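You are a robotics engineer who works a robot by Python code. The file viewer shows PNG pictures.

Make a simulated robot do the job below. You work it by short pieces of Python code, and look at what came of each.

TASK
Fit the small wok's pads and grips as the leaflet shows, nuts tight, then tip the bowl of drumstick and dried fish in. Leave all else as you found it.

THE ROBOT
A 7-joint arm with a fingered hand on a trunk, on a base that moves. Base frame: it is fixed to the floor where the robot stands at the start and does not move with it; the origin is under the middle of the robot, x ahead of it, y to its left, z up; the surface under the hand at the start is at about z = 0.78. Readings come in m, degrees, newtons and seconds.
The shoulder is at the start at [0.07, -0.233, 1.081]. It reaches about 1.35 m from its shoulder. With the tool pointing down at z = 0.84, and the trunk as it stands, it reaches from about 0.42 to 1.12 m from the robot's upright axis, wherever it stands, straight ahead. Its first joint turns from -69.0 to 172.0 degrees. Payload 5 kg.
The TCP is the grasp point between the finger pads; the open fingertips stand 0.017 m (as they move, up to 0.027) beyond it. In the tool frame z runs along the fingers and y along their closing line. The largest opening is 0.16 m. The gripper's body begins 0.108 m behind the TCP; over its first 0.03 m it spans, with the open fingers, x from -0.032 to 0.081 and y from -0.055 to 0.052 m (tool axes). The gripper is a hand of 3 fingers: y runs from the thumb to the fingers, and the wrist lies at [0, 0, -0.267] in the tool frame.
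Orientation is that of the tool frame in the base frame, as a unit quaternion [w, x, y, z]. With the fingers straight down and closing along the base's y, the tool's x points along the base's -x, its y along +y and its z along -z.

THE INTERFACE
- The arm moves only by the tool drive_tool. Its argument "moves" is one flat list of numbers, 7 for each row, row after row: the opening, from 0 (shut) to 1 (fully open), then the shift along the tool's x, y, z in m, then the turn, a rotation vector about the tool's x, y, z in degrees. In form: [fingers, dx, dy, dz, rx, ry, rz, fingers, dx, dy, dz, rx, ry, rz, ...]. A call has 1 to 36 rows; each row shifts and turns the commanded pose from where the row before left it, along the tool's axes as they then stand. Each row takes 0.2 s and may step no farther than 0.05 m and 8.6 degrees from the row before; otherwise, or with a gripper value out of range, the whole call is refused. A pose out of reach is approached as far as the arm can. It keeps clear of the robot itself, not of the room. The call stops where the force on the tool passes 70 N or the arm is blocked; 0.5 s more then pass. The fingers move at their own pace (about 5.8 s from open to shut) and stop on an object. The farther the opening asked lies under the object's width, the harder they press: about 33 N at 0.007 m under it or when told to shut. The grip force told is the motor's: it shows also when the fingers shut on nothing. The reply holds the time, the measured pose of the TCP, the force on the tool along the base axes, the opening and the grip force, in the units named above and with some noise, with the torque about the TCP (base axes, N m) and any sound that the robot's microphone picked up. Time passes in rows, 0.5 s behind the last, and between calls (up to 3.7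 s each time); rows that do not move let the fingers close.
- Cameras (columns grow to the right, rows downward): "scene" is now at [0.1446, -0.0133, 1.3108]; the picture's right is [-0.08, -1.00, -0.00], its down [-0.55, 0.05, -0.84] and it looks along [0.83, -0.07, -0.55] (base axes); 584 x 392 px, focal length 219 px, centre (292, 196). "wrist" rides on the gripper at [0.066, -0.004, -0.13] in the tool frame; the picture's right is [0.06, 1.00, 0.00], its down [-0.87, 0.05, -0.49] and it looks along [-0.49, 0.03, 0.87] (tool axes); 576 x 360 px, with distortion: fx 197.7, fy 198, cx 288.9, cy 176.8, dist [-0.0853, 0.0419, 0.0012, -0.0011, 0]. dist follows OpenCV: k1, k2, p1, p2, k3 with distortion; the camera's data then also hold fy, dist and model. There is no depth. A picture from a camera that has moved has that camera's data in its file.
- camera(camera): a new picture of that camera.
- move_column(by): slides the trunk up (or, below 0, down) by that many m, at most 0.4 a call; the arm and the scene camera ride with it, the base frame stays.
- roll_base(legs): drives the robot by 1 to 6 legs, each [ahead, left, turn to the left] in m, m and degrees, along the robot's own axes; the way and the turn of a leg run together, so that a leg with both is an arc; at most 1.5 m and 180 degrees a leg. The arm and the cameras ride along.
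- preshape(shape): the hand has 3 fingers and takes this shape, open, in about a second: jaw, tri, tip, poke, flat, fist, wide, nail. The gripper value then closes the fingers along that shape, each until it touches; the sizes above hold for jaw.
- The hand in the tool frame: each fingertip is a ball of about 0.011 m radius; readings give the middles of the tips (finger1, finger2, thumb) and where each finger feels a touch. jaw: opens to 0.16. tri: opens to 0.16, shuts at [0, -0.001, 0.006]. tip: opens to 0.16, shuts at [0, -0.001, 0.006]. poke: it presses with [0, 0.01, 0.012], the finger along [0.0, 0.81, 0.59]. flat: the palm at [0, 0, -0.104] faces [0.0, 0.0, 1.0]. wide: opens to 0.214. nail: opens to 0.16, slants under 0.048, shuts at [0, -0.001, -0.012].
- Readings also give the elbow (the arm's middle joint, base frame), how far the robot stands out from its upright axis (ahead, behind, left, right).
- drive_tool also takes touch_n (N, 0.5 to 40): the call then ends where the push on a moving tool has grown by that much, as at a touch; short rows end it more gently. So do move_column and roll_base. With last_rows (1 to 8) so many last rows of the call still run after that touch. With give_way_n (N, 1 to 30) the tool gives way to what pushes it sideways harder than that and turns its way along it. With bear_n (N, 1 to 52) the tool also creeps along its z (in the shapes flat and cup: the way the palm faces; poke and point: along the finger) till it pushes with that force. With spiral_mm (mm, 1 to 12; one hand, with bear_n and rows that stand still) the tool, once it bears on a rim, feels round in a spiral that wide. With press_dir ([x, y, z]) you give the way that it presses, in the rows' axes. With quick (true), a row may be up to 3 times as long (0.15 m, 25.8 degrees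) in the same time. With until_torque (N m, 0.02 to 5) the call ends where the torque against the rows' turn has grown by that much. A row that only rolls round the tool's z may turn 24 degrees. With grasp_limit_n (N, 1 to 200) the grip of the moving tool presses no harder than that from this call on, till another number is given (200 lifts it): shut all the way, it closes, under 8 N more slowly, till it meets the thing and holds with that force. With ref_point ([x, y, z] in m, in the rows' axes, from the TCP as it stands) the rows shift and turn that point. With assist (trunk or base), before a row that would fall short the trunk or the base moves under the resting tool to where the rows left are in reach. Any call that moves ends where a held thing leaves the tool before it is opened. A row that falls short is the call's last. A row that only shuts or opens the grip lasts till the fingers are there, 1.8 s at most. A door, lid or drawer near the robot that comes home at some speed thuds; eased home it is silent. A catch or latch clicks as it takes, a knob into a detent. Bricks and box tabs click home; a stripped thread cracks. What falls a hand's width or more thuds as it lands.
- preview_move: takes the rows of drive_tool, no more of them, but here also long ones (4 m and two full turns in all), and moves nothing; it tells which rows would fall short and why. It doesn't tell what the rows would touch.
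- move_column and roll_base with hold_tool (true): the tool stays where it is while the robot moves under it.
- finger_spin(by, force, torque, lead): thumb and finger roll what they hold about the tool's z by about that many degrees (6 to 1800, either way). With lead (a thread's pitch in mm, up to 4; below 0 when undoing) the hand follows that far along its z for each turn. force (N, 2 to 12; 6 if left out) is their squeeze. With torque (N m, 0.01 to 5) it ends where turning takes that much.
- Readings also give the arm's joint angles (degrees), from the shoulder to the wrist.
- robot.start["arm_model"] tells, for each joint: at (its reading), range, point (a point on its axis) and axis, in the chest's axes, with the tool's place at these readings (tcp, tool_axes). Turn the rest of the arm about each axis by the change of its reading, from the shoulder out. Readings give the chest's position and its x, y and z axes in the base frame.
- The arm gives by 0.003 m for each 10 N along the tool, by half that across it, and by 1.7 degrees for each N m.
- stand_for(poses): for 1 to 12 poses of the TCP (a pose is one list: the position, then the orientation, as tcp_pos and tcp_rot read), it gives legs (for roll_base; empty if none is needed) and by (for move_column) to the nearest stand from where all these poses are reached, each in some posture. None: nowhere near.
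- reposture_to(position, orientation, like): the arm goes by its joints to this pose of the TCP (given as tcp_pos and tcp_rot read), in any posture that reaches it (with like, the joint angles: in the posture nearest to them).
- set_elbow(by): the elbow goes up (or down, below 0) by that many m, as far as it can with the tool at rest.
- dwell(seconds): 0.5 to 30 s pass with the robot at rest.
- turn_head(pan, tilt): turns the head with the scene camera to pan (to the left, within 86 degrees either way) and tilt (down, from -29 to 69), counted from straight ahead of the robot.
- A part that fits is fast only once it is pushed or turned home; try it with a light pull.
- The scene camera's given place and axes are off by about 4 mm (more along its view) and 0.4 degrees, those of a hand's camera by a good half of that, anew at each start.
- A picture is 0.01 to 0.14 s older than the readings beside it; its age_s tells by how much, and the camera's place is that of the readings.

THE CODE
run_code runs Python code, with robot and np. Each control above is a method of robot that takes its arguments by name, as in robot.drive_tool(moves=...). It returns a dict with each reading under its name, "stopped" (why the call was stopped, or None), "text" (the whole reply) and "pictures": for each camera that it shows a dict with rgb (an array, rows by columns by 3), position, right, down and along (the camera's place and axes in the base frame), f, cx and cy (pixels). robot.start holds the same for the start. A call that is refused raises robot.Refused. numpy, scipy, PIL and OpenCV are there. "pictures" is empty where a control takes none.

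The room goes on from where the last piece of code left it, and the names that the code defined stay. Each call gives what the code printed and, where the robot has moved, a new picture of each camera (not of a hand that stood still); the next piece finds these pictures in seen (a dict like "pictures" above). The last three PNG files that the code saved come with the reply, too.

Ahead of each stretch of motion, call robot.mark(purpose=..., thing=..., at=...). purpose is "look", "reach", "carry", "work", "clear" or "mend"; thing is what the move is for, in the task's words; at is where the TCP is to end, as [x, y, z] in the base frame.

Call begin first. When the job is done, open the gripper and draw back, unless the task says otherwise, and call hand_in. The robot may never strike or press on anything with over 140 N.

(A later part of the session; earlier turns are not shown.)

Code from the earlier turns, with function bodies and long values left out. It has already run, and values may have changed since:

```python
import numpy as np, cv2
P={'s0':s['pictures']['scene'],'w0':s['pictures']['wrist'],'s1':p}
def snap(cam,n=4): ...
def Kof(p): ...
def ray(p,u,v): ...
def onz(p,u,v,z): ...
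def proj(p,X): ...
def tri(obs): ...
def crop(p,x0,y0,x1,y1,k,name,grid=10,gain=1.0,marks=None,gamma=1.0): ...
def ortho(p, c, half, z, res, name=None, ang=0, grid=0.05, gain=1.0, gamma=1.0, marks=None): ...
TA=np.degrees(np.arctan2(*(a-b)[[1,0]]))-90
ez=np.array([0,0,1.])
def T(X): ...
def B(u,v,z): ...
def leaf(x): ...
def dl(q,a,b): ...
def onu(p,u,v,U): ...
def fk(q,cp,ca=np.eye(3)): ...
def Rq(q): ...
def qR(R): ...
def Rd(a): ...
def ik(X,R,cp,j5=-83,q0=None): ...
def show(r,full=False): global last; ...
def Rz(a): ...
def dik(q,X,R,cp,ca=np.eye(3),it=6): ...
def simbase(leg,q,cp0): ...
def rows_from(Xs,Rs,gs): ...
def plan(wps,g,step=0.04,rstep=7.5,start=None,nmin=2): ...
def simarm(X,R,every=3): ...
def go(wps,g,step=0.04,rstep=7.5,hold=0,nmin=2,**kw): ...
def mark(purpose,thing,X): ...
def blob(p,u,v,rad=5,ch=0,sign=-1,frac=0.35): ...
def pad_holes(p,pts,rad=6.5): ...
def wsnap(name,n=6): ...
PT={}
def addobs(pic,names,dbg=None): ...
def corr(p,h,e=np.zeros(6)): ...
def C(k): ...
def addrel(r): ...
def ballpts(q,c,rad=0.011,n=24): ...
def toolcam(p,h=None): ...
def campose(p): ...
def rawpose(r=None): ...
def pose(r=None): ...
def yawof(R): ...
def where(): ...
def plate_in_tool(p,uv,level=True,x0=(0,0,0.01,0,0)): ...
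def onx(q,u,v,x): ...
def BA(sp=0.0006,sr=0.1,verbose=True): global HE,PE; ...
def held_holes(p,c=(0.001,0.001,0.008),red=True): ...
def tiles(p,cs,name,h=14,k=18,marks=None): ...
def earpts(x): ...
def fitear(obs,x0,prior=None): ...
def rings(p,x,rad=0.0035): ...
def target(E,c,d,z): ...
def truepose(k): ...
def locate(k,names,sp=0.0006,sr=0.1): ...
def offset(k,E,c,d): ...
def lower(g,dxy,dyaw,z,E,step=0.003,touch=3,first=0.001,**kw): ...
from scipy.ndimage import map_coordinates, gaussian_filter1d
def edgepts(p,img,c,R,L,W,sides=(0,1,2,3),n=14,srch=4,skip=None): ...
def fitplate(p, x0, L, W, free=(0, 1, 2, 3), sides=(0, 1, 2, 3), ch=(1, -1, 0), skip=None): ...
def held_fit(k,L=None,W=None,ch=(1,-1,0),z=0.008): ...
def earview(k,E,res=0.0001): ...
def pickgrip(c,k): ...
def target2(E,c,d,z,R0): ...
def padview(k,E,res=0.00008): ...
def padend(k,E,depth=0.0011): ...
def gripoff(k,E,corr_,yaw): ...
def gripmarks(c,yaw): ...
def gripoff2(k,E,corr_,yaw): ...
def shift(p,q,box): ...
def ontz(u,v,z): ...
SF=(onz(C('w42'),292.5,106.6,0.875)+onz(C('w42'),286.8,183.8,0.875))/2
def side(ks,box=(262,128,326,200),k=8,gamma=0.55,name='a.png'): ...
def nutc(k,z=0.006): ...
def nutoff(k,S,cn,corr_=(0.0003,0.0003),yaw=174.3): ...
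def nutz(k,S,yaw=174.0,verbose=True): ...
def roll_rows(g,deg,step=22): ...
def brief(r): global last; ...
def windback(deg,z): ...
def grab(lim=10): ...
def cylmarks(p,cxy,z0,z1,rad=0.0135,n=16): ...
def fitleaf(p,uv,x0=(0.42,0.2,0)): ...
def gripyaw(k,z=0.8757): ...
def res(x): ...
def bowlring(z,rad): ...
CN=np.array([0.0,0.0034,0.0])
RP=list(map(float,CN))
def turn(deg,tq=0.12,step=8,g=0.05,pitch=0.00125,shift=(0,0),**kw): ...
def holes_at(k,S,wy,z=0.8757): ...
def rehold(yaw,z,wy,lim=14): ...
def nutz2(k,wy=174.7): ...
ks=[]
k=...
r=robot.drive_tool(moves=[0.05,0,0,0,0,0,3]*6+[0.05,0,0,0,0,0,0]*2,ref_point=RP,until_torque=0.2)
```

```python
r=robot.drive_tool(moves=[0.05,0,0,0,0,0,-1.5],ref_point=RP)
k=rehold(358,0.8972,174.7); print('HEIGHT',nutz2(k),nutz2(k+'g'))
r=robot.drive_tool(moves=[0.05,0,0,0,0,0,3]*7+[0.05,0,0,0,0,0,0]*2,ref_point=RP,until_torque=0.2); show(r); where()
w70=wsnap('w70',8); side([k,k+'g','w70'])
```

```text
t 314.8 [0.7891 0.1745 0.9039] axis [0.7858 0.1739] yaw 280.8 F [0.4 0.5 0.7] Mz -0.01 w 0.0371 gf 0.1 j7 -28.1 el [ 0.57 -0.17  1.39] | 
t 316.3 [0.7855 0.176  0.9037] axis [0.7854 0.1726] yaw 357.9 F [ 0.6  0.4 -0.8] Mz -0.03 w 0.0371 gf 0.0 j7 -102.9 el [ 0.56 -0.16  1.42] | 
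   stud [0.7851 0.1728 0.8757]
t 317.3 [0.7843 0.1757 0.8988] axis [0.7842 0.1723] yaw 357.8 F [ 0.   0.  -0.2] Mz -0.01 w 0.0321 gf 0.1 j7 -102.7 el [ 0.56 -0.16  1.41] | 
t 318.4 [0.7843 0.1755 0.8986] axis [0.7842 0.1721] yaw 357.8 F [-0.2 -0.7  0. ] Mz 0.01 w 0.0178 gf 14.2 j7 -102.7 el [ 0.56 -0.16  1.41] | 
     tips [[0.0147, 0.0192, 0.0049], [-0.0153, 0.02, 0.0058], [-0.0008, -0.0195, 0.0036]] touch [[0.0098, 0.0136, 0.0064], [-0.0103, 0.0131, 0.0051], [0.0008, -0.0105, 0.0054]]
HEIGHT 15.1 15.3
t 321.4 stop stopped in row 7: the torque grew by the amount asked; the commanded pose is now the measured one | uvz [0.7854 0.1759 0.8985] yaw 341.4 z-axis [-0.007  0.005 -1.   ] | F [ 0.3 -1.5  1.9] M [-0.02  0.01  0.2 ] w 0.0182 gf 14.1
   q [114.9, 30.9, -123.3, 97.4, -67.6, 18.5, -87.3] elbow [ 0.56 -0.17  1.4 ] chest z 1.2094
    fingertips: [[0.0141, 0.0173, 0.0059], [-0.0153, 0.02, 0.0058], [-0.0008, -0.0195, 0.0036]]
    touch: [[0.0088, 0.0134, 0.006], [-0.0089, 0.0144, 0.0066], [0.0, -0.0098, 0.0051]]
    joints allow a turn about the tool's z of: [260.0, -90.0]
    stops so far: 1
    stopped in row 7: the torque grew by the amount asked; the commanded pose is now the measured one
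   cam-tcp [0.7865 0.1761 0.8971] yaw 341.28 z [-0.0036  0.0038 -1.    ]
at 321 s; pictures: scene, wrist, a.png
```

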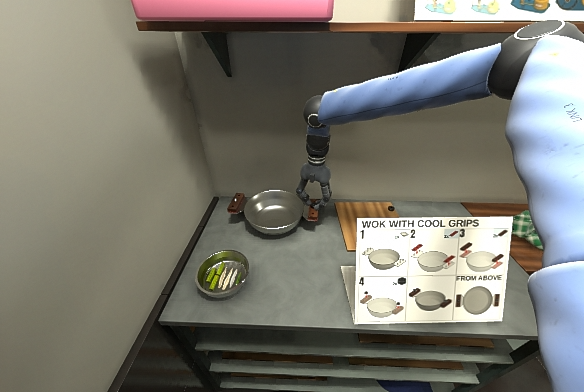

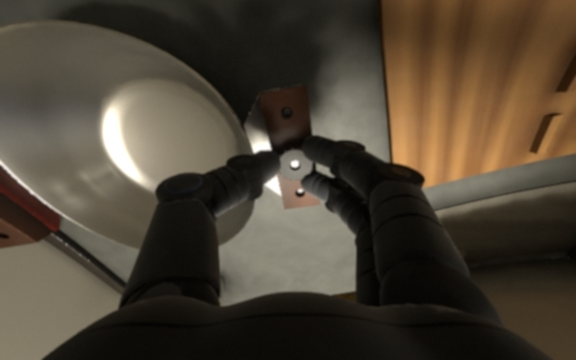

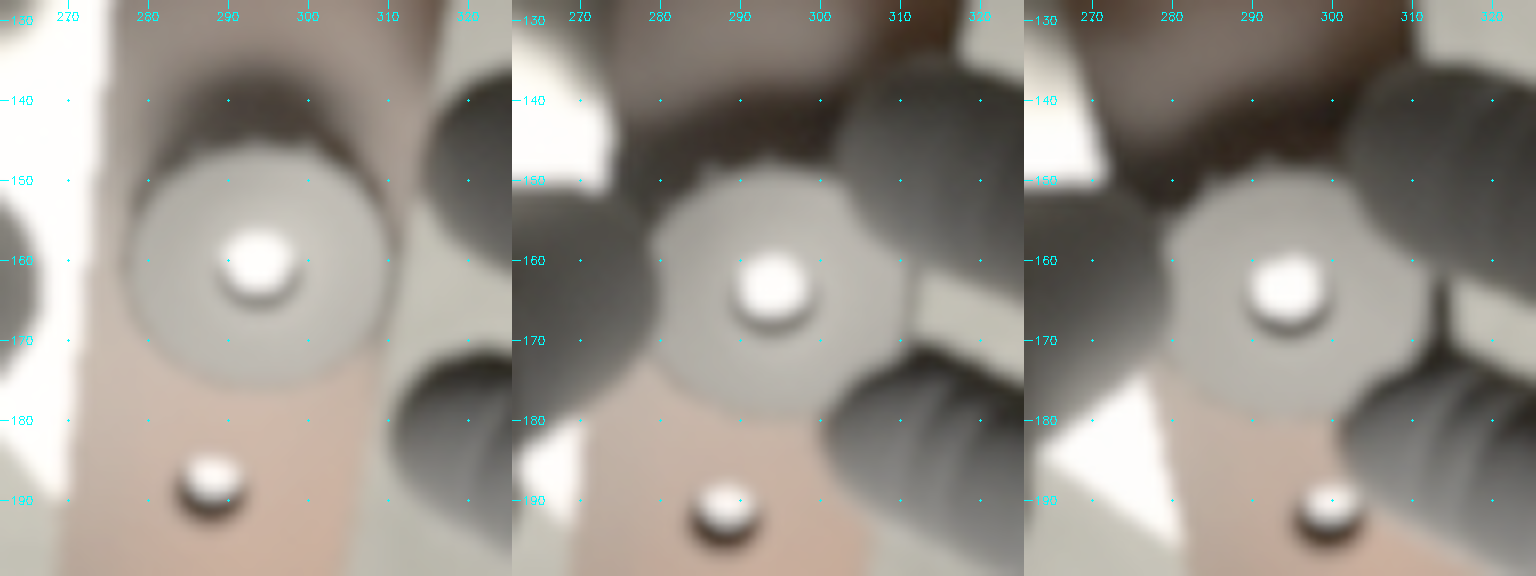

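```python
import inspect
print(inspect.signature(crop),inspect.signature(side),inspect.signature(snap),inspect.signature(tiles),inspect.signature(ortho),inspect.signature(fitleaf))
p=snap('scene',6); P['s_a']=p; wsnap('w_a',8)
from PIL import Image
Image.fromarray(p['rgb']).resize((1168,784),Image.LANCZOS).save('/tmp/s_a.png')
Image.fromarray(P['w_a']['rgb']).resize((1152,720),Image.LANCZOS).save('/tmp/w_a.png')
print(last['text'])
print(nutz2('w_a'))
```

```text
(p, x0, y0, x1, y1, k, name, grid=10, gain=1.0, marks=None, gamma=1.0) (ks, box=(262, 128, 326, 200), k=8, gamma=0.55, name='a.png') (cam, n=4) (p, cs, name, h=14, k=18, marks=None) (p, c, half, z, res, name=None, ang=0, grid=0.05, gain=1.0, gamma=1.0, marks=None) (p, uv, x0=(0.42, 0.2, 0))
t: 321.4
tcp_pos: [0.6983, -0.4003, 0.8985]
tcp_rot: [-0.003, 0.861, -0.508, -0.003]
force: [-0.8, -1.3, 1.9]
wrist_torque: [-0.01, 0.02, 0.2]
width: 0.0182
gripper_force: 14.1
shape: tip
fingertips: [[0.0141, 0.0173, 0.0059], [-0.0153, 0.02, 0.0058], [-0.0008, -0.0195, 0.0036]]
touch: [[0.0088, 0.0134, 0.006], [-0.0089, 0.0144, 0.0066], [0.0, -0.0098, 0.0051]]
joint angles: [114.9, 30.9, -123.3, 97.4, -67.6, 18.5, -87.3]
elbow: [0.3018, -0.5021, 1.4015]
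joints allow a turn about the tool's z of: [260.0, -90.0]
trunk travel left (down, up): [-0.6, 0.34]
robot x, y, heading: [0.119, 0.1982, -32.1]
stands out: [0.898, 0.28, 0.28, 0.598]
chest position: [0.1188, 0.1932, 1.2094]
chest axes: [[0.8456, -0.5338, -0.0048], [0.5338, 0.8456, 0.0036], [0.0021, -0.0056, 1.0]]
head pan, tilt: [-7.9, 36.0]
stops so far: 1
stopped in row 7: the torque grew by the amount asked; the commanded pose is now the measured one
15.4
at 321 s; pictures: s_a.png, w_a.png
```

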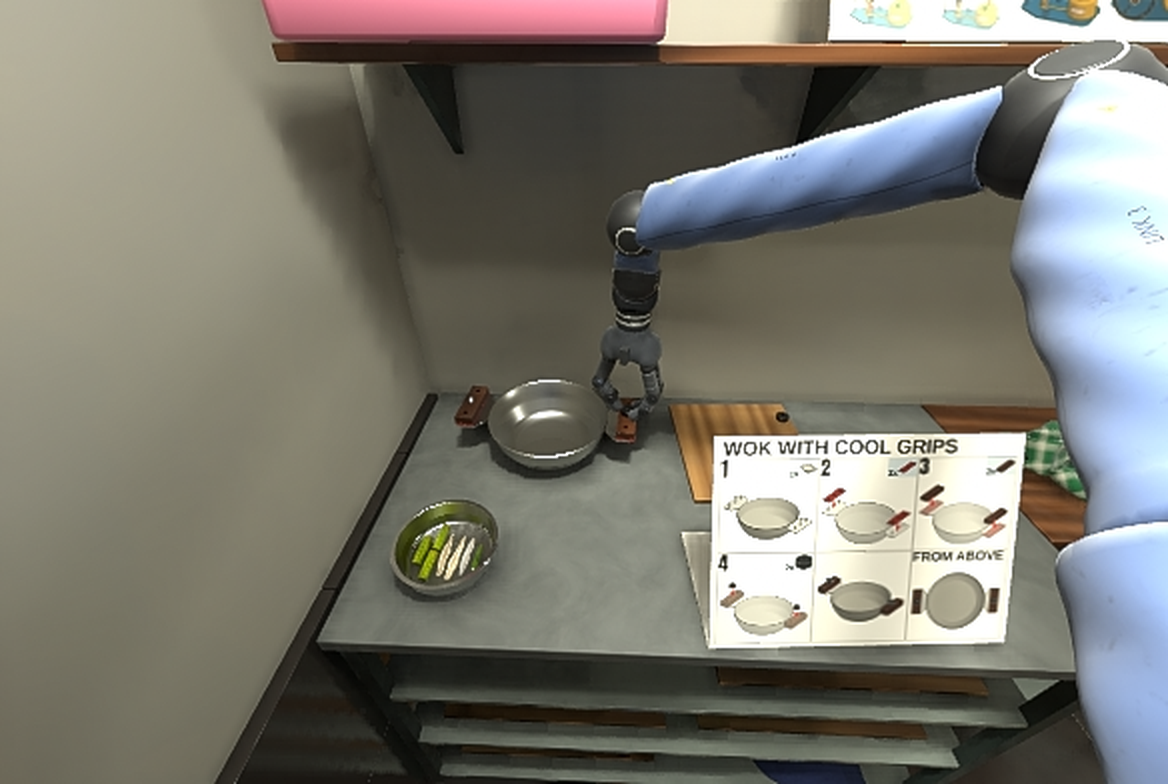

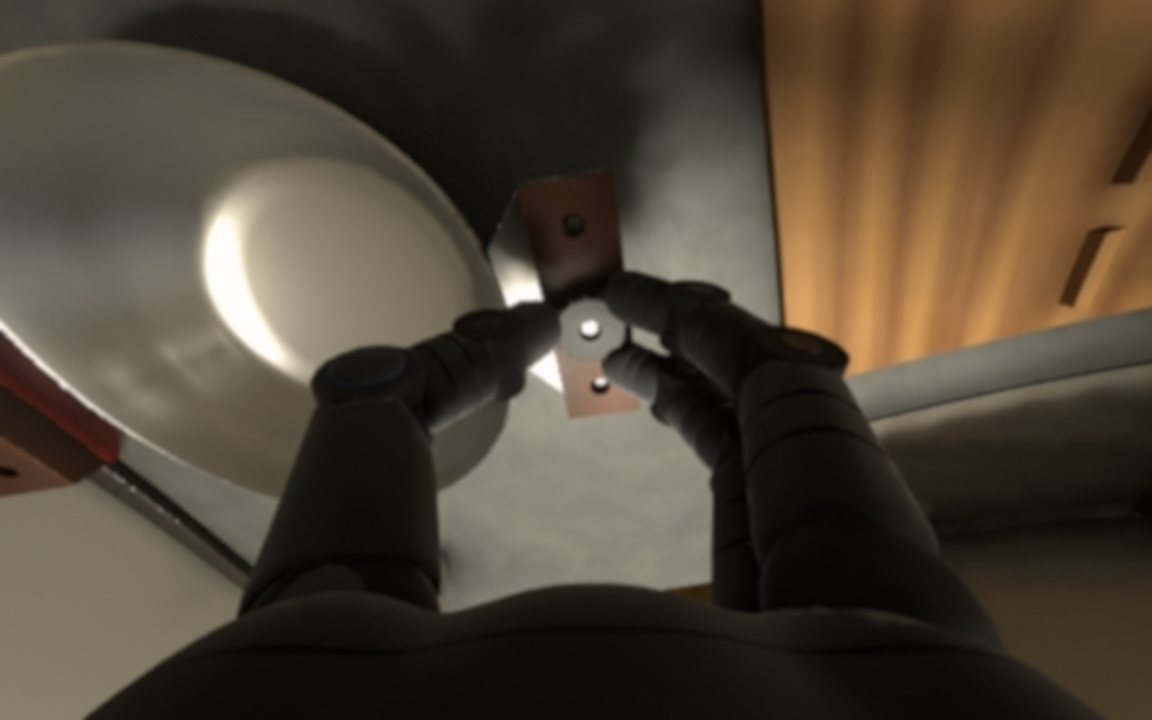

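```python
X,R=pose(); mark('work','nut on the near grip',X)
rows=[0.05,0,0,0,0,0,0]*2+[0.05,0,0,0,0,0,2.0]*16
r=robot.drive_tool(moves=rows,ref_point=RP,until_torque=0.15,grasp_limit_n=22); brief(r); print(r['fingertips'],r.get('touch'),r['wrist_torque'])
wsnap('w_b',8); print(nutz2('w_b')); 
for k in('w_a','w_b'): gripyaw(k)
side(['w_a','w_b'],box=(240,70,350,220),k=5)
```

```text
t 327.1 [0.7872 0.1734 0.8976] axis [0.7846 0.1712] yaw 310.0 F [ 0.7 -4.8  2.8] Mz 0.41 w 0.0172 gf 22.2 j7 -57.1 el [ 0.56 -0.17  1.39] | 
[[0.0151, 0.015, 0.0053], [-0.0149, 0.0213, 0.0066], [-0.0003, -0.0175, 0.0024]] [[0.0084, 0.0139, 0.0063], [-0.0106, 0.0161, 0.0066], [-0.001, -0.0087, 0.004]] [-0.02, 0.05, 0.41]
15.4
w_a stud [0.7857 0.1728 0.8757] grip yaw 354.3 span 75.0
w_b stud [0.7889 0.1747 0.8757] grip yaw 295.4 span 74.0
at 327 s; pictures: scene, wrist, a.png
```

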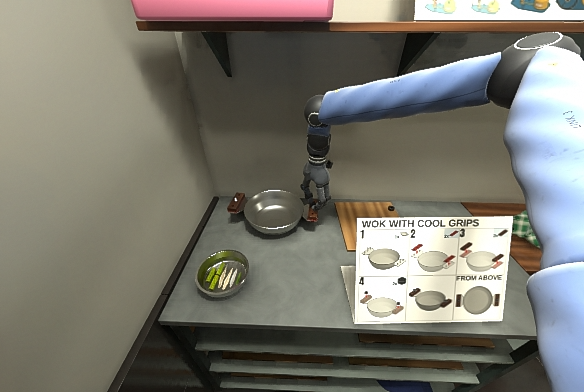

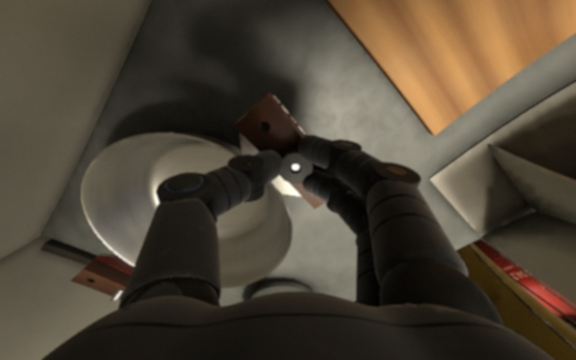

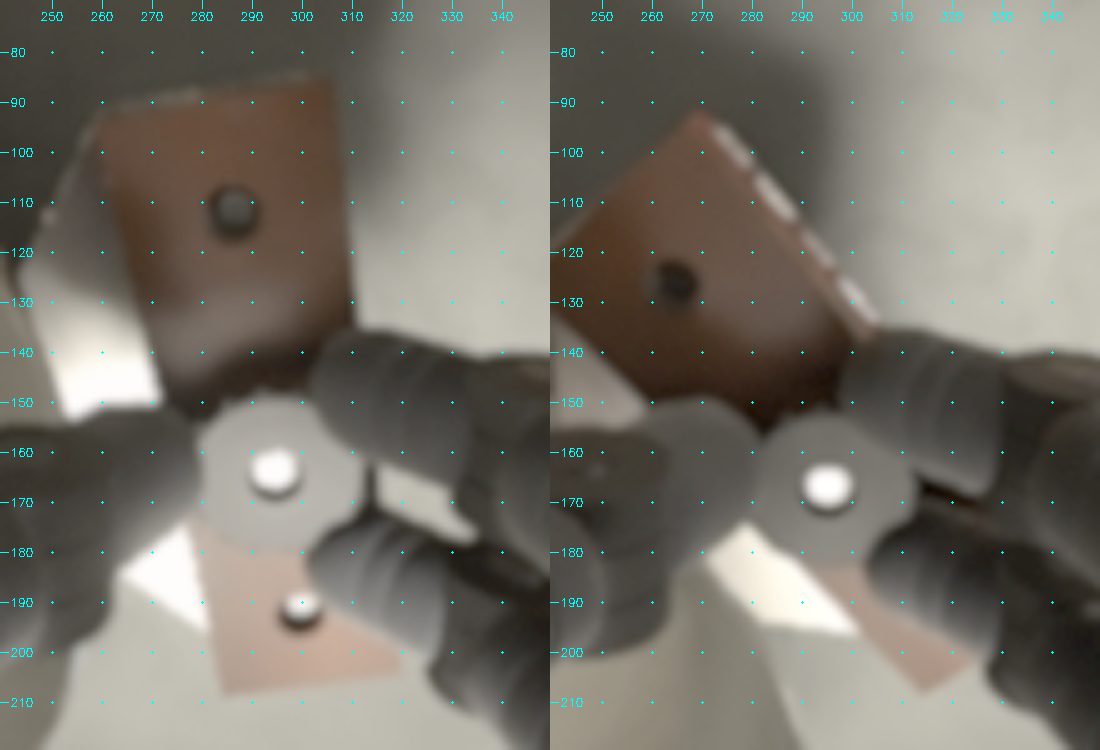

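```python
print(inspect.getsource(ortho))
ims=[]
for k in('w_a','w_b'):
    c=B(0.7857,0.1728,0.89)
    im=ortho(C(k),c,0.025,0.8905,0.0001,name='o_%s.png'%k,ang=TA if abs(TA)>3.2 else np.degrees(TA),grid=0.01,gamma=0.6)
    print(type(im))
a=Image.open('o_w_a.png');b=Image.open('o_w_b.png');c_=Image.new('RGB',(a.width*2,a.height));c_.paste(a,(0,0));c_.paste(b,(a.width,0));c_.save('cmp.png')
```

```text
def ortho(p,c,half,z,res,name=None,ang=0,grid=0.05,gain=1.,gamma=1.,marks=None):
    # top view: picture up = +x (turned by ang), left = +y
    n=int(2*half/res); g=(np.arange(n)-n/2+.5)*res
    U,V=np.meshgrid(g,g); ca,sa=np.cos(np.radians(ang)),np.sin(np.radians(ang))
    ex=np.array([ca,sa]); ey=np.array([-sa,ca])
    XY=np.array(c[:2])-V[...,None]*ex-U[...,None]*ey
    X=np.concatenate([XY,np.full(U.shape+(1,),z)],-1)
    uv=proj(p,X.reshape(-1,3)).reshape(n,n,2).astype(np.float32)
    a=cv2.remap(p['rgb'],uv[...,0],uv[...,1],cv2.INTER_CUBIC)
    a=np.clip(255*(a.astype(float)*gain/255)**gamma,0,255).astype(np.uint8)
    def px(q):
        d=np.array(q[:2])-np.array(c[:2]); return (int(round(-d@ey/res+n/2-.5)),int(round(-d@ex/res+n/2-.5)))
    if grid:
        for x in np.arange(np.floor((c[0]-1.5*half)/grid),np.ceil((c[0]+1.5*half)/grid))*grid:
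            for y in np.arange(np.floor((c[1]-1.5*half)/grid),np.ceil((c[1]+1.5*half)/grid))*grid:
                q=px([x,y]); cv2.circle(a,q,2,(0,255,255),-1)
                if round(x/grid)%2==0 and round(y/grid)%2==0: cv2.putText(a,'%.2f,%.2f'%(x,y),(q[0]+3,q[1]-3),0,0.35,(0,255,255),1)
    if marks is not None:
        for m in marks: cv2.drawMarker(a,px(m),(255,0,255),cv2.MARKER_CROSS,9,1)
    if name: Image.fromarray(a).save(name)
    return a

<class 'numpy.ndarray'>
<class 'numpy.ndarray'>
at 327 s; pictures: o_w_a.png, o_w_b.png, cmp.png
```

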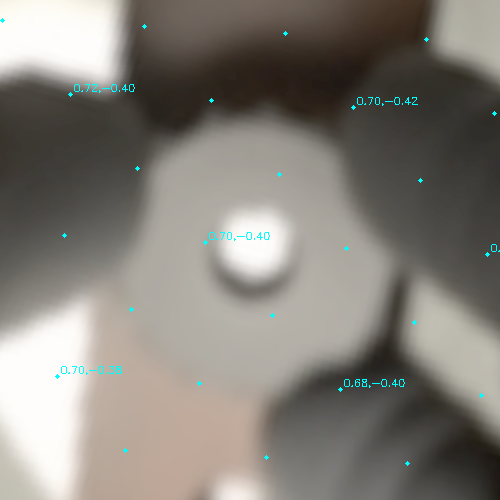

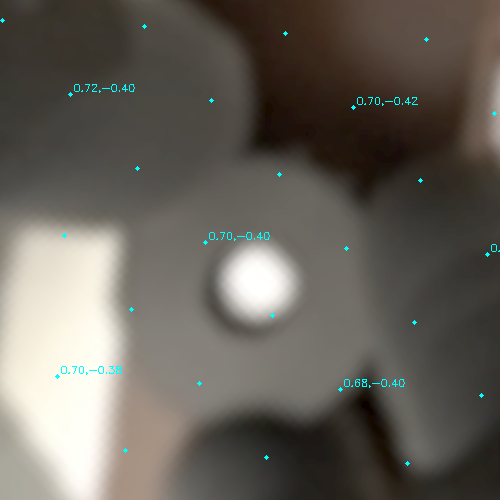

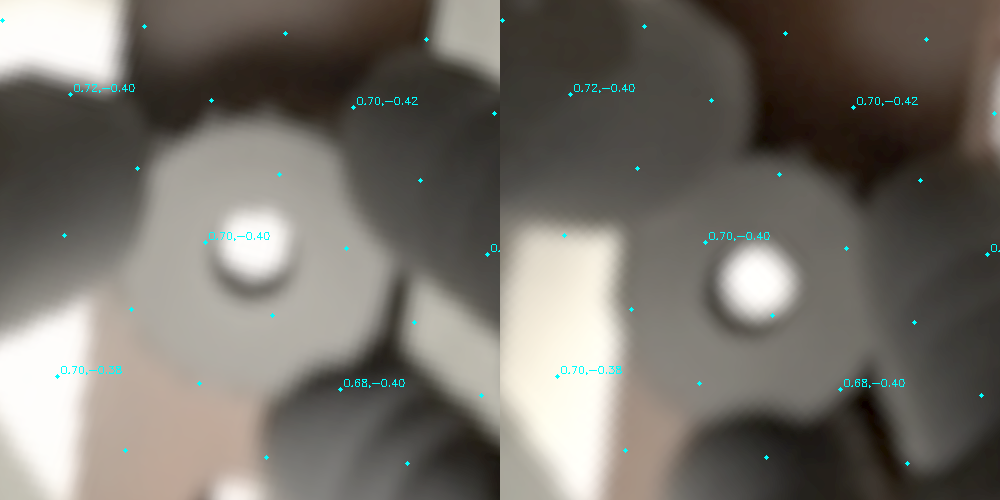

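```python
X,R=pose(); sh=R.T@B(0.0015,-0.0015,0)
rows=[0.05,float(sh[0])/2,float(sh[1])/2,0,0,0,1.0]*2+[0.05,0,0,0,0,0,2.0]*8
r=robot.drive_tool(moves=rows,ref_point=RP,until_torque=0.13,grasp_limit_n=27); brief(r); print(r['fingertips'],r.get('touch'),r['wrist_torque'])
wsnap('w_c',8)
def cmpo(ks,c,half=0.025,z=0.8905,res=0.0001,name='cmp.png',gamma=0.6):
    Image.fromarray(np.hstack([ortho(C(k),c,half,z,res,ang=-42.45,grid=None,gamma=gamma,marks=[c]) for k in ks])).save(name)
cmpo(['w_a','w_b','w_c'],B(0.7857,0.1728,0.89))
```

```text
t 330.4 [0.7887 0.171  0.8966] axis [0.7855 0.1696] yaw 293.0 F [-1.5 -2.6  1.1] Mz 0.45 w 0.0169 gf 26.6 j7 -41.0 el [ 0.56 -0.18  1.37] | stopped in row 10: the torque grew by the amount asked; the commanded pose is now the meas
[[0.0154, 0.0149, 0.0048], [-0.0155, 0.0221, 0.0063], [-0.0003, -0.0175, 0.0024]] [[0.0081, 0.0113, 0.0048], [-0.0117, 0.0157, 0.0061], [-0.0005, -0.0093, 0.0053]] [0.02, 0.02, 0.45]
at 330 s; pictures: scene, wrist, cmp.png
```

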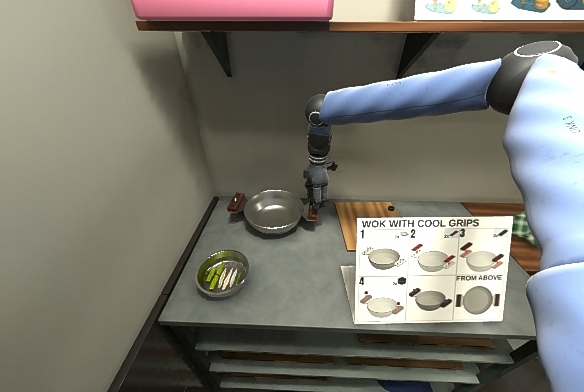

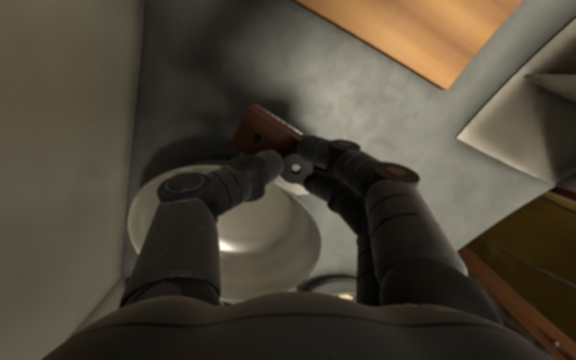

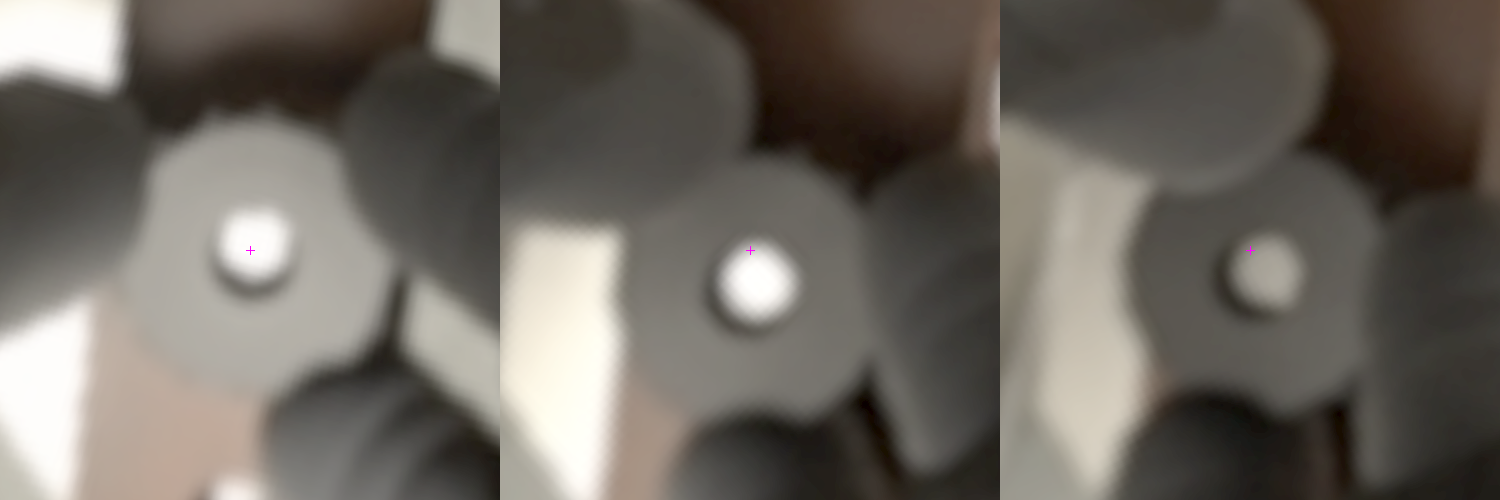

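```python
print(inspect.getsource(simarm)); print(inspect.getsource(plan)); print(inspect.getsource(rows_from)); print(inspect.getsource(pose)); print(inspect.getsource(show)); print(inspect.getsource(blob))
print(T(PT['n2']),T(SF))
N2=PT['n2']
k='w_c';print(proj(C(k),N2), proj(C('w_a'),N2))
p=snap('scene',6);P['s_b']=p
crop(p,215,180,420,260,6,'a.png',marks=[N2,SF])
```

```text
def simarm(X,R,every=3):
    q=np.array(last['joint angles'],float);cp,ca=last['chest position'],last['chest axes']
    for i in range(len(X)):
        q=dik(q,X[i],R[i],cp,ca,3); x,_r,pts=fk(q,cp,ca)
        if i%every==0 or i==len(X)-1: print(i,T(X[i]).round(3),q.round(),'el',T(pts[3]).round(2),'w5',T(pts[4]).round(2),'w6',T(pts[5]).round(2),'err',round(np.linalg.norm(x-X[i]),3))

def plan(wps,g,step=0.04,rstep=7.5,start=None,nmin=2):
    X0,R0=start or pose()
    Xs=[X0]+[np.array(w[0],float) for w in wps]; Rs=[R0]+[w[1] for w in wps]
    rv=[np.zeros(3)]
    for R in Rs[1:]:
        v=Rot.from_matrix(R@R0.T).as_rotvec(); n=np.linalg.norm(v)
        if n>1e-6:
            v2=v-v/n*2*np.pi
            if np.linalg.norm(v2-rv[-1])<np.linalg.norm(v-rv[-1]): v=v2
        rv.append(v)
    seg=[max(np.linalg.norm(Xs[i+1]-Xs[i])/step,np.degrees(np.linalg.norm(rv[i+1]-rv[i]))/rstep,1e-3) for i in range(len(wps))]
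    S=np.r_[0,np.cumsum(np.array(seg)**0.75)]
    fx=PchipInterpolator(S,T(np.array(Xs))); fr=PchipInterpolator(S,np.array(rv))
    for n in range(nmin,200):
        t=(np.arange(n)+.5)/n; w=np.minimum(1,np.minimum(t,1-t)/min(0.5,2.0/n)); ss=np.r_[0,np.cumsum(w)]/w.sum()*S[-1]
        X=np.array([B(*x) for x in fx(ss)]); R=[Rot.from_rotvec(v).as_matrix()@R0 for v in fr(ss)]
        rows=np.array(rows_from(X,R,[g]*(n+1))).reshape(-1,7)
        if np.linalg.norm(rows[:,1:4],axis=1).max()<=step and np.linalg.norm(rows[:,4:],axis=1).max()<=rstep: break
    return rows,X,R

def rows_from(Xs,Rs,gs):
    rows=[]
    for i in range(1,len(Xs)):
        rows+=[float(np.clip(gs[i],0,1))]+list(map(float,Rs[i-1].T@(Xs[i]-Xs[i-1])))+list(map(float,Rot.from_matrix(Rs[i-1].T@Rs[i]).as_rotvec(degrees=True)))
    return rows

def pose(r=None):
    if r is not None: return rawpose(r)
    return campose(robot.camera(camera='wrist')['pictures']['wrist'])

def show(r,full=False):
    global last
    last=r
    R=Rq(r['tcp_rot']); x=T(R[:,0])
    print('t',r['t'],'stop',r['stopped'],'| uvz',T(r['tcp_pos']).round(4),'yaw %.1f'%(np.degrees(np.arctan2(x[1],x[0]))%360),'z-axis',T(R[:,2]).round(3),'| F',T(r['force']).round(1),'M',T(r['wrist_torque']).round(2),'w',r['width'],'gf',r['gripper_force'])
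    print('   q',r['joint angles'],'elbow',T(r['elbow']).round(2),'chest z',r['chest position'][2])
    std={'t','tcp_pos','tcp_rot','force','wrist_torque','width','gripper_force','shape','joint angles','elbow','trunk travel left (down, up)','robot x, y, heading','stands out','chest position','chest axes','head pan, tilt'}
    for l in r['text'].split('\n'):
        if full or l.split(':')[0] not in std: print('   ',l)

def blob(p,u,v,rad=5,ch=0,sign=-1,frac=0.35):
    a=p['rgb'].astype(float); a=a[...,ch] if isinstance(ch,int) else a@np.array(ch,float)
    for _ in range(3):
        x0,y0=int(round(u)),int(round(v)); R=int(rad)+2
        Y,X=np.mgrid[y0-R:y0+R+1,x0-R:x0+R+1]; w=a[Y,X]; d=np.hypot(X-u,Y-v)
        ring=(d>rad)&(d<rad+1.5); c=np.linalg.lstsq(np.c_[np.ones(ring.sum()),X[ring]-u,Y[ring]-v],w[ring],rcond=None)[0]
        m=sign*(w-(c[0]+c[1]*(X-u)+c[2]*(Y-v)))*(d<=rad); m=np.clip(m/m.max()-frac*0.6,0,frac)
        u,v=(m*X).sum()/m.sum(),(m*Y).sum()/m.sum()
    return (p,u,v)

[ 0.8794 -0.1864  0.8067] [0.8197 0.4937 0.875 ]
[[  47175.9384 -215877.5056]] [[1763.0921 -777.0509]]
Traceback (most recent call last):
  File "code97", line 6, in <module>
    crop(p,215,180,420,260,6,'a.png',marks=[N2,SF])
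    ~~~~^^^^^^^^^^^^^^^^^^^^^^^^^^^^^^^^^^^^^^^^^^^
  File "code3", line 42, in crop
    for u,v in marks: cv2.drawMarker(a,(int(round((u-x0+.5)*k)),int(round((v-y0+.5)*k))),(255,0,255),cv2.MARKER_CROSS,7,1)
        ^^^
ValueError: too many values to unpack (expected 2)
at 330 s; pictures: none, as the robot has not moved
```

```python
crop(p,215,180,420,260,6,'a.png',marks=proj(p,[N2,SF]))
X,R=pose()
rows,Xs,Rs=plan([(B(0.80,0.12,0.912),Rd(291)),(B(0.85,-0.10,0.89),Rd(285)),(B(0.88,-0.186,0.845),Rd(283))],0.24,start=(X+[0,0,0.012],R)); print(len(rows))
r2,X2,R2=plan([(B(0.87,-0.17,0.86),Rd(285)),(B(0.82,0.0,0.915),Rd(305)),(B(0.81,0.25,0.93),Rd(330)),(B(0.82,0.494,0.925),Rd(354))],0.05,start=(B(0.88,-0.186,0.811),Rd(283)));print(len(r2))
simarm(list(Xs)+list(X2),Rs+R2)
```

```text
14
24
0 [0.789 0.171 0.909] [ 112.   33. -117.   96.  -73.   17.  -42.] el [ 0.57 -0.18  1.37] w5 [0.76 0.18 1.27] w6 [0.79 0.17 1.18] err 0.0
3 [0.799 0.123 0.912] [ 113.   36. -119.   96.  -73.   17.  -44.] el [ 0.55 -0.21  1.37] w5 [0.77 0.13 1.27] w6 [0.8  0.12 1.18] err 0.0
6 [0.821 0.023 0.907] [ 114.   43. -122.   93.  -74.   16.  -50.] el [ 0.52 -0.27  1.37] w5 [0.8  0.04 1.26] w6 [0.82 0.02 1.17] err 0.0
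9 [ 0.846 -0.085  0.893] [ 114.   48. -125.   88.  -74.   16.  -58.] el [ 0.5  -0.32  1.35] w5 [ 0.83 -0.07  1.25] w6 [ 0.85 -0.09  1.16] err 0.0
12 [ 0.871 -0.164  0.861] [ 112.   50. -128.   80.  -72.   17.  -65.] el [ 0.49 -0.33  1.33] w5 [ 0.85 -0.14  1.22] w6 [ 0.87 -0.16  1.13] err 0.0
15 [ 0.88  -0.186  0.811] [ 108.   50. -129.   77.  -68.   17.  -67.] el [ 0.5  -0.33  1.31] w5 [ 0.86 -0.16  1.17] w6 [ 0.88 -0.19  1.08] err 0.0
18 [ 0.871 -0.172  0.857] [ 112.   51. -128.   80.  -72.   17.  -67.] el [ 0.49 -0.34  1.33] w5 [ 0.85 -0.15  1.21] w6 [ 0.87 -0.17  1.12] err 0.0
21 [ 0.843 -0.102  0.895] [ 115.   49. -127.   88.  -74.   17.  -67.] el [ 0.49 -0.33  1.36] w5 [ 0.82 -0.08  1.25] w6 [ 0.84 -0.1   1.16] err 0.0
24 [0.82  0.004 0.915] [ 116.   44. -124.   94.  -73.   17.  -68.] el [ 0.51 -0.28  1.38] w5 [0.8  0.02 1.27] w6 [0.82 0.   1.18] err 0.0
27 [0.813 0.106 0.925] [ 115.   36. -122.   94.  -72.   19.  -71.] el [ 0.55 -0.21  1.39] w5 [0.79 0.12 1.28] w6 [0.81 0.11 1.19] err 0.0
30 [0.81  0.214 0.93 ] [ 114.   27. -120.   91.  -71.   21.  -75.] el [ 0.57 -0.13  1.4 ] w5 [0.78 0.22 1.28] w6 [0.81 0.21 1.2 ] err 0.0
33 [0.811 0.319 0.93 ] [ 113.   18. -119.   85.  -70.   23.  -81.] el [ 0.59 -0.04  1.4 ] w5 [0.77 0.33 1.28] w6 [0.81 0.32 1.2 ] err 0.0
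36 [0.815 0.424 0.928] [ 111.    7. -119.   75.  -69.   27.  -89.] el [0.59 0.07 1.4 ] w5 [0.77 0.43 1.28] w6 [0.82 0.42 1.19] err 0.0
39 [0.82  0.494 0.925] [ 110.   -0. -121.   67.  -69.   31.  -96.] el [0.58 0.14 1.38] w5 [0.77 0.5  1.27] w6 [0.82 0.49 1.19] err 0.0
at 330 s; pictures: a.png
```

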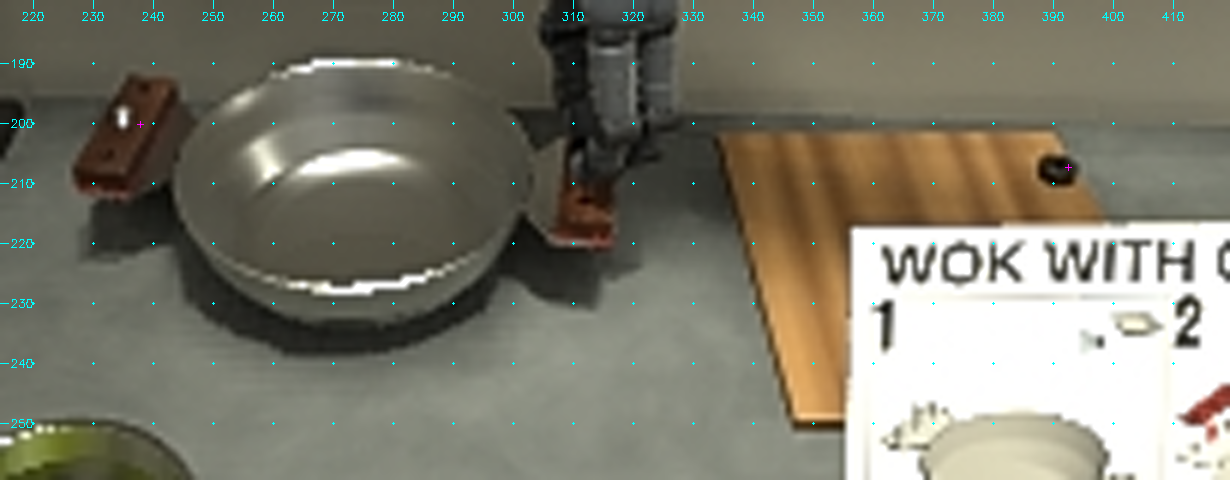

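```python
X,R=pose(); mark('clear','nut on the near grip',X+[0,0,0.014])
r=robot.drive_tool(moves=[0.24,0,0,0,0,0,-1.0, 0.24,0,0,-0.0005,0,0,-0.5, 0.24,0,0,-0.001,0,0,0, 0.24,0,0,-0.006,0,0,0, 0.24,0,0,-0.009,0,0,0],ref_point=RP); brief(r); print(r.get('touch'))
assert r.get('touch') is None and r['gripper_force']<1 and pose()[0][2]>0.91
Rn=Rd(283); G=N2-Rn@np.array([0,0.0025,0]); G[2]=0.838
mark('reach','second nut',np.r_[G[:2],0.811])
r=go([(B(0.80,0.12,0.92),Rd(291)),(B(0.85,-0.10,0.89),Rd(285)),(G,Rn)],0.24)
wsnap('n2a',8); p=C('n2a'); print(proj(p,N2)); crop(p,230,110,360,240,7,'a.png',marks=proj(p,N2),gamma=0.6)
```

```text
t 331.8 [0.7884 0.1714 0.9128] axis [0.7853 0.17  ] yaw 294.0 F [ 0.4 -1.  -0.3] Mz -0.03 w 0.0404 gf 0.1 j7 -42.3 el [ 0.56 -0.18  1.38] | 
None
t 335.0 stop None | uvz [ 0.8842 -0.1833  0.8413] yaw 283.0 z-axis [ 0.003  0.001 -1.   ] | F [-0.4 -0.6 -0.3] M [-0.01  0.01 -0.01] w 0.0399 gf 0.1
   q [111.1, 50.7, -128.1, 78.6, -71.2, 16.8, -66.4] elbow [ 0.49 -0.34  1.33] chest z 1.2099
    fingertips: [[0.0147, 0.0312, 0.0064], [-0.0155, 0.03, 0.0055], [0.0, -0.0307, 0.005]]
    joints allow a turn about the tool's z of: [240.0, -110.0]
    stops so far: 1
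[[294.1313 149.7301]]
at 335 s; pictures: scene, wrist, a.png
```

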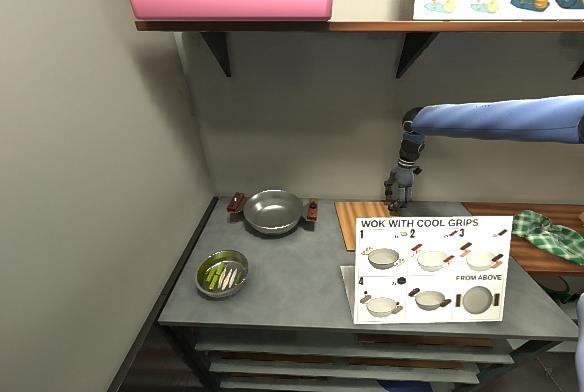

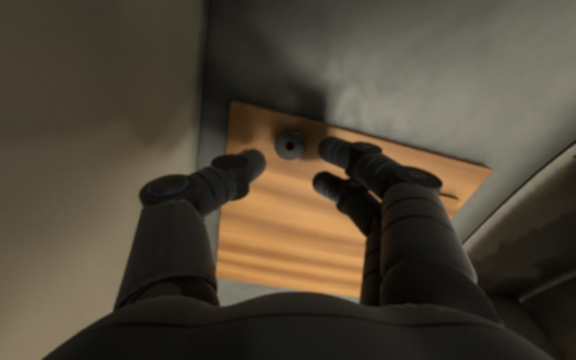

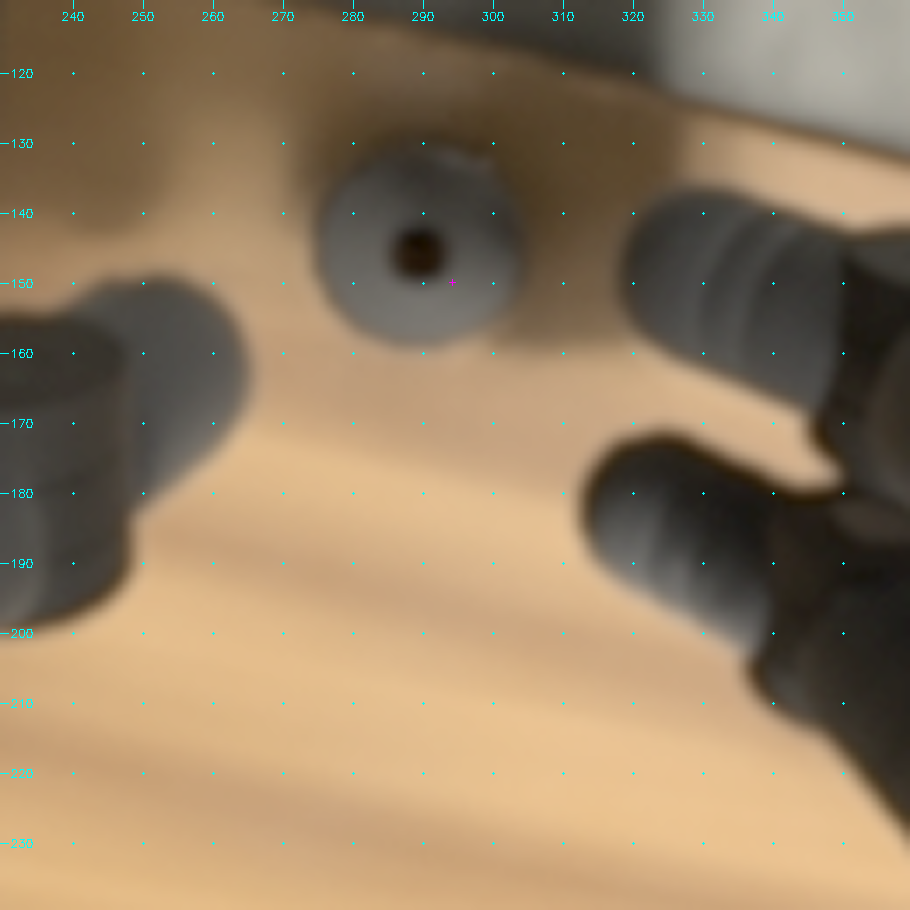

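```python
o=blob(p,289.3,145.5,rad=7,ch=[1,1,1]); N=onz(*o,0.806); X,R=truepose('n2a'); print(o[1:],T(N),T(X),R.T@(N-X)); print(T(pose()[0]))
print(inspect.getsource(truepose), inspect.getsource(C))
```

```text
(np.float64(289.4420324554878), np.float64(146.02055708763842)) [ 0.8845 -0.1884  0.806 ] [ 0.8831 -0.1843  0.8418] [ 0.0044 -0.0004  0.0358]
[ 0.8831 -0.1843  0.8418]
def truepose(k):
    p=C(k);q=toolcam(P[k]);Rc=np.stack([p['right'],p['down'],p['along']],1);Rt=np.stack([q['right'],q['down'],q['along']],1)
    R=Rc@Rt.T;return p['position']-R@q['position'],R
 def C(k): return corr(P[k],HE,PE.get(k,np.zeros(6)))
at 335 s; pictures: none, as the robot has not moved
```

```python
G=N-Rn@np.array([0,0.0025,0]); G[2]=0.8108
r=go([(np.r_[G[:2],0.828],Rn),(G,Rn)],0.24,step=0.006,touch_n=3); X,R=pose(); print(T(X),R.T@(N-X))
wsnap('n2b',6);p=C('n2b');u,v=proj(p,N)[0];o=blob(p,u,v,rad=8,ch=[1,1,1]);N_=onz(*o,0.806);e=R.T@(N_-X);print(o[1:],e)
if abs(e[0])<0.003 and abs(e[1]-0.0025)<0.003 and X[2]<0.8125:
    r=robot.drive_tool(moves=[0.06,0,0,0,0,0,0]*2,grasp_limit_n=10); brief(r); print(r['fingertips'],r.get('touch')); wsnap('n2c',8); cn2=nutc('n2c'); side(['n2b','n2c'])
```

```text
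t 337.5 stop stopped in row 8: the force on the tool changed by as much as was asked; the commanded pose now lies on the row's line, as far along as the tool got | uvz [ 0.8873 -0.1885  0.8111] yaw 283.5 z-axis [ 0.001  0.004 -1.   ] | F [-1.   0.2  0.7] M [-0.01 -0.01 -0.01] w 0.0399 gf 0.0
   q [108.4, 50.5, -128.0, 77.1, -69.1, 16.2, -67.4] elbow [ 0.5  -0.33  1.31] chest z 1.2099
    fingertips: [[0.0147, 0.0312, 0.0064], [-0.0155, 0.03, 0.0055], [0.0, -0.0307, 0.005]]
    joints allow a turn about the tool's z of: [240.0, -110.0]
    stops so far: 1
    stopped in row 8: the force on the tool changed by as much as was asked; the commanded pose now lies on the row's line, as far along as the tool got
[ 0.8882 -0.1895  0.81  ] [-0.002   0.0033  0.004 ]
(np.float64(292.6276991552986), np.float64(167.67670832825885)) [-0.0013  0.0024  0.004 ]
t 338.9 [ 0.8863 -0.1884  0.8093] axis [ 0.883  -0.1892] yaw 283.4 F [0.1 0.2 0.9] Mz 0.0 w 0.0194 gf 8.2 j7 -67.3 el [ 0.5  -0.33  1.31] | 
[[0.0156, 0.0184, 0.0062], [-0.0145, 0.021, 0.0058], [0.0008, -0.0201, 0.0043]] [[0.0085, 0.0136, 0.0059], [-0.0092, 0.0154, 0.006], [0.0007, -0.0107, 0.0045]]
   nut [294.8 167.3] [-1.94  4.2   6.  ]
at 339 s; pictures: scene, wrist, a.png
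```

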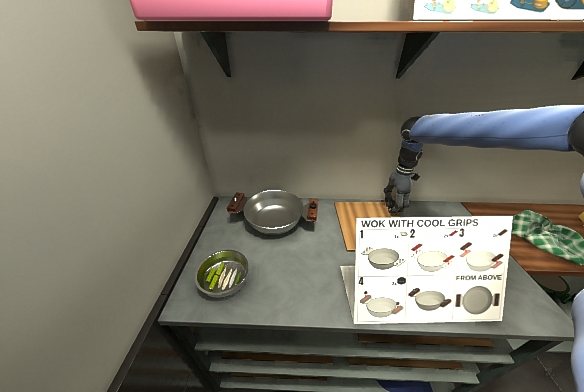

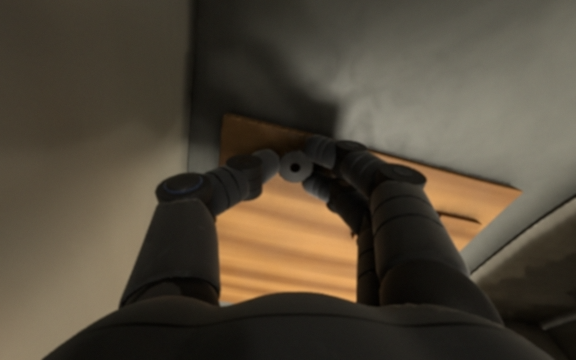

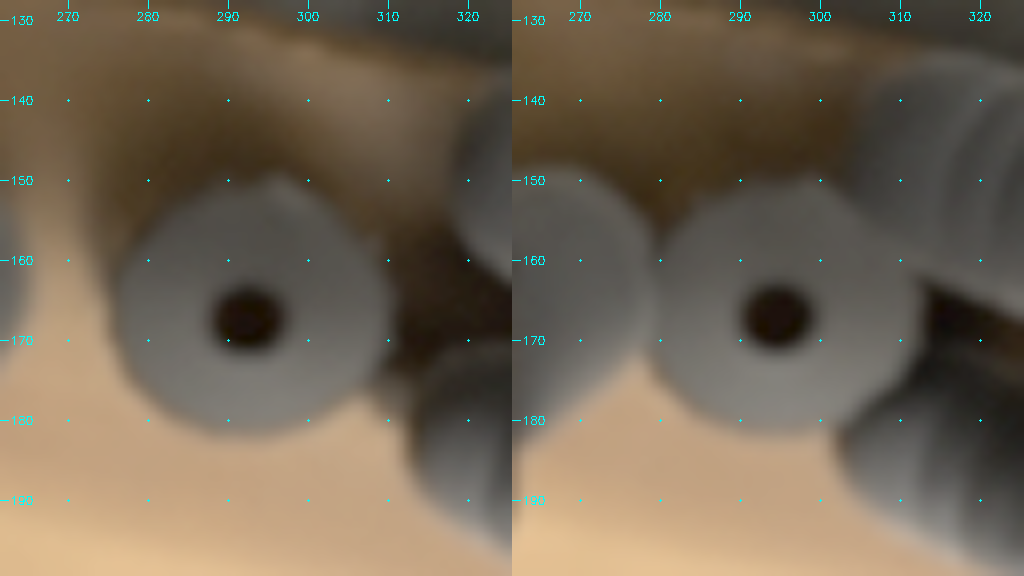

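```python
X,R=pose(); SF=B(0.8185,0.494,0.8757); Rf=Rd(354.3); G=SF-Rf@CN; G[2]=0.922
mark('carry','second nut',np.r_[G[:2],0.901])
r=robot.drive_tool(moves=[0.06,0,0,-0.004,0,0,0, 0.06,0,0,-0.008,0,0,0]+[float(x) for x in plan([(B(0.875,-0.175,0.86),Rd(285)),(B(0.82,0.0,0.92),Rd(305)),(B(0.81,0.25,0.932),Rd(330)),(G,Rf)],0.06,start=(X+[0,0,0.012],R))[0].ravel()]); show(r)
wsnap('f0',8); cn2=nutc('f0',0.004); S,wy=gripyaw('f0'); p=C('f0'); crop(p,240,70,350,220,6,'a.png',marks=proj(p,[S,S+[0,0,0.0133]]),gamma=0.6)
```

```text
t 345.3 stop None | uvz [0.8203 0.4968 0.9199] yaw 354.3 z-axis [-0.004 -0.006 -1.   ] | F [-0.3  0.4 -0.4] M [ 0.01 -0.01  0.02] w 0.0183 gf 10.0
   q [109.6, -0.6, -119.3, 66.7, -70.6, 29.3, -97.0] elbow [0.58 0.14 1.38] chest z 1.2074
    fingertips: [[0.0156, 0.0184, 0.0062], [-0.0148, 0.0195, 0.0062], [0.0009, -0.0207, 0.0043]]
    touch: [[0.0076, 0.0135, 0.0064], [-0.0084, 0.015, 0.0068], [-0.0005, -0.0112, 0.0051]]
    joints allow a turn about the tool's z of: [270.0, -90.0]
    stops so far: 1
   nut [294.4 167.5] [-1.07  3.75  4.  ]
f0 stud [0.8181 0.4939 0.8757] grip yaw 352.6 span 73.6
at 345 s; pictures: scene, wrist, a.png
```

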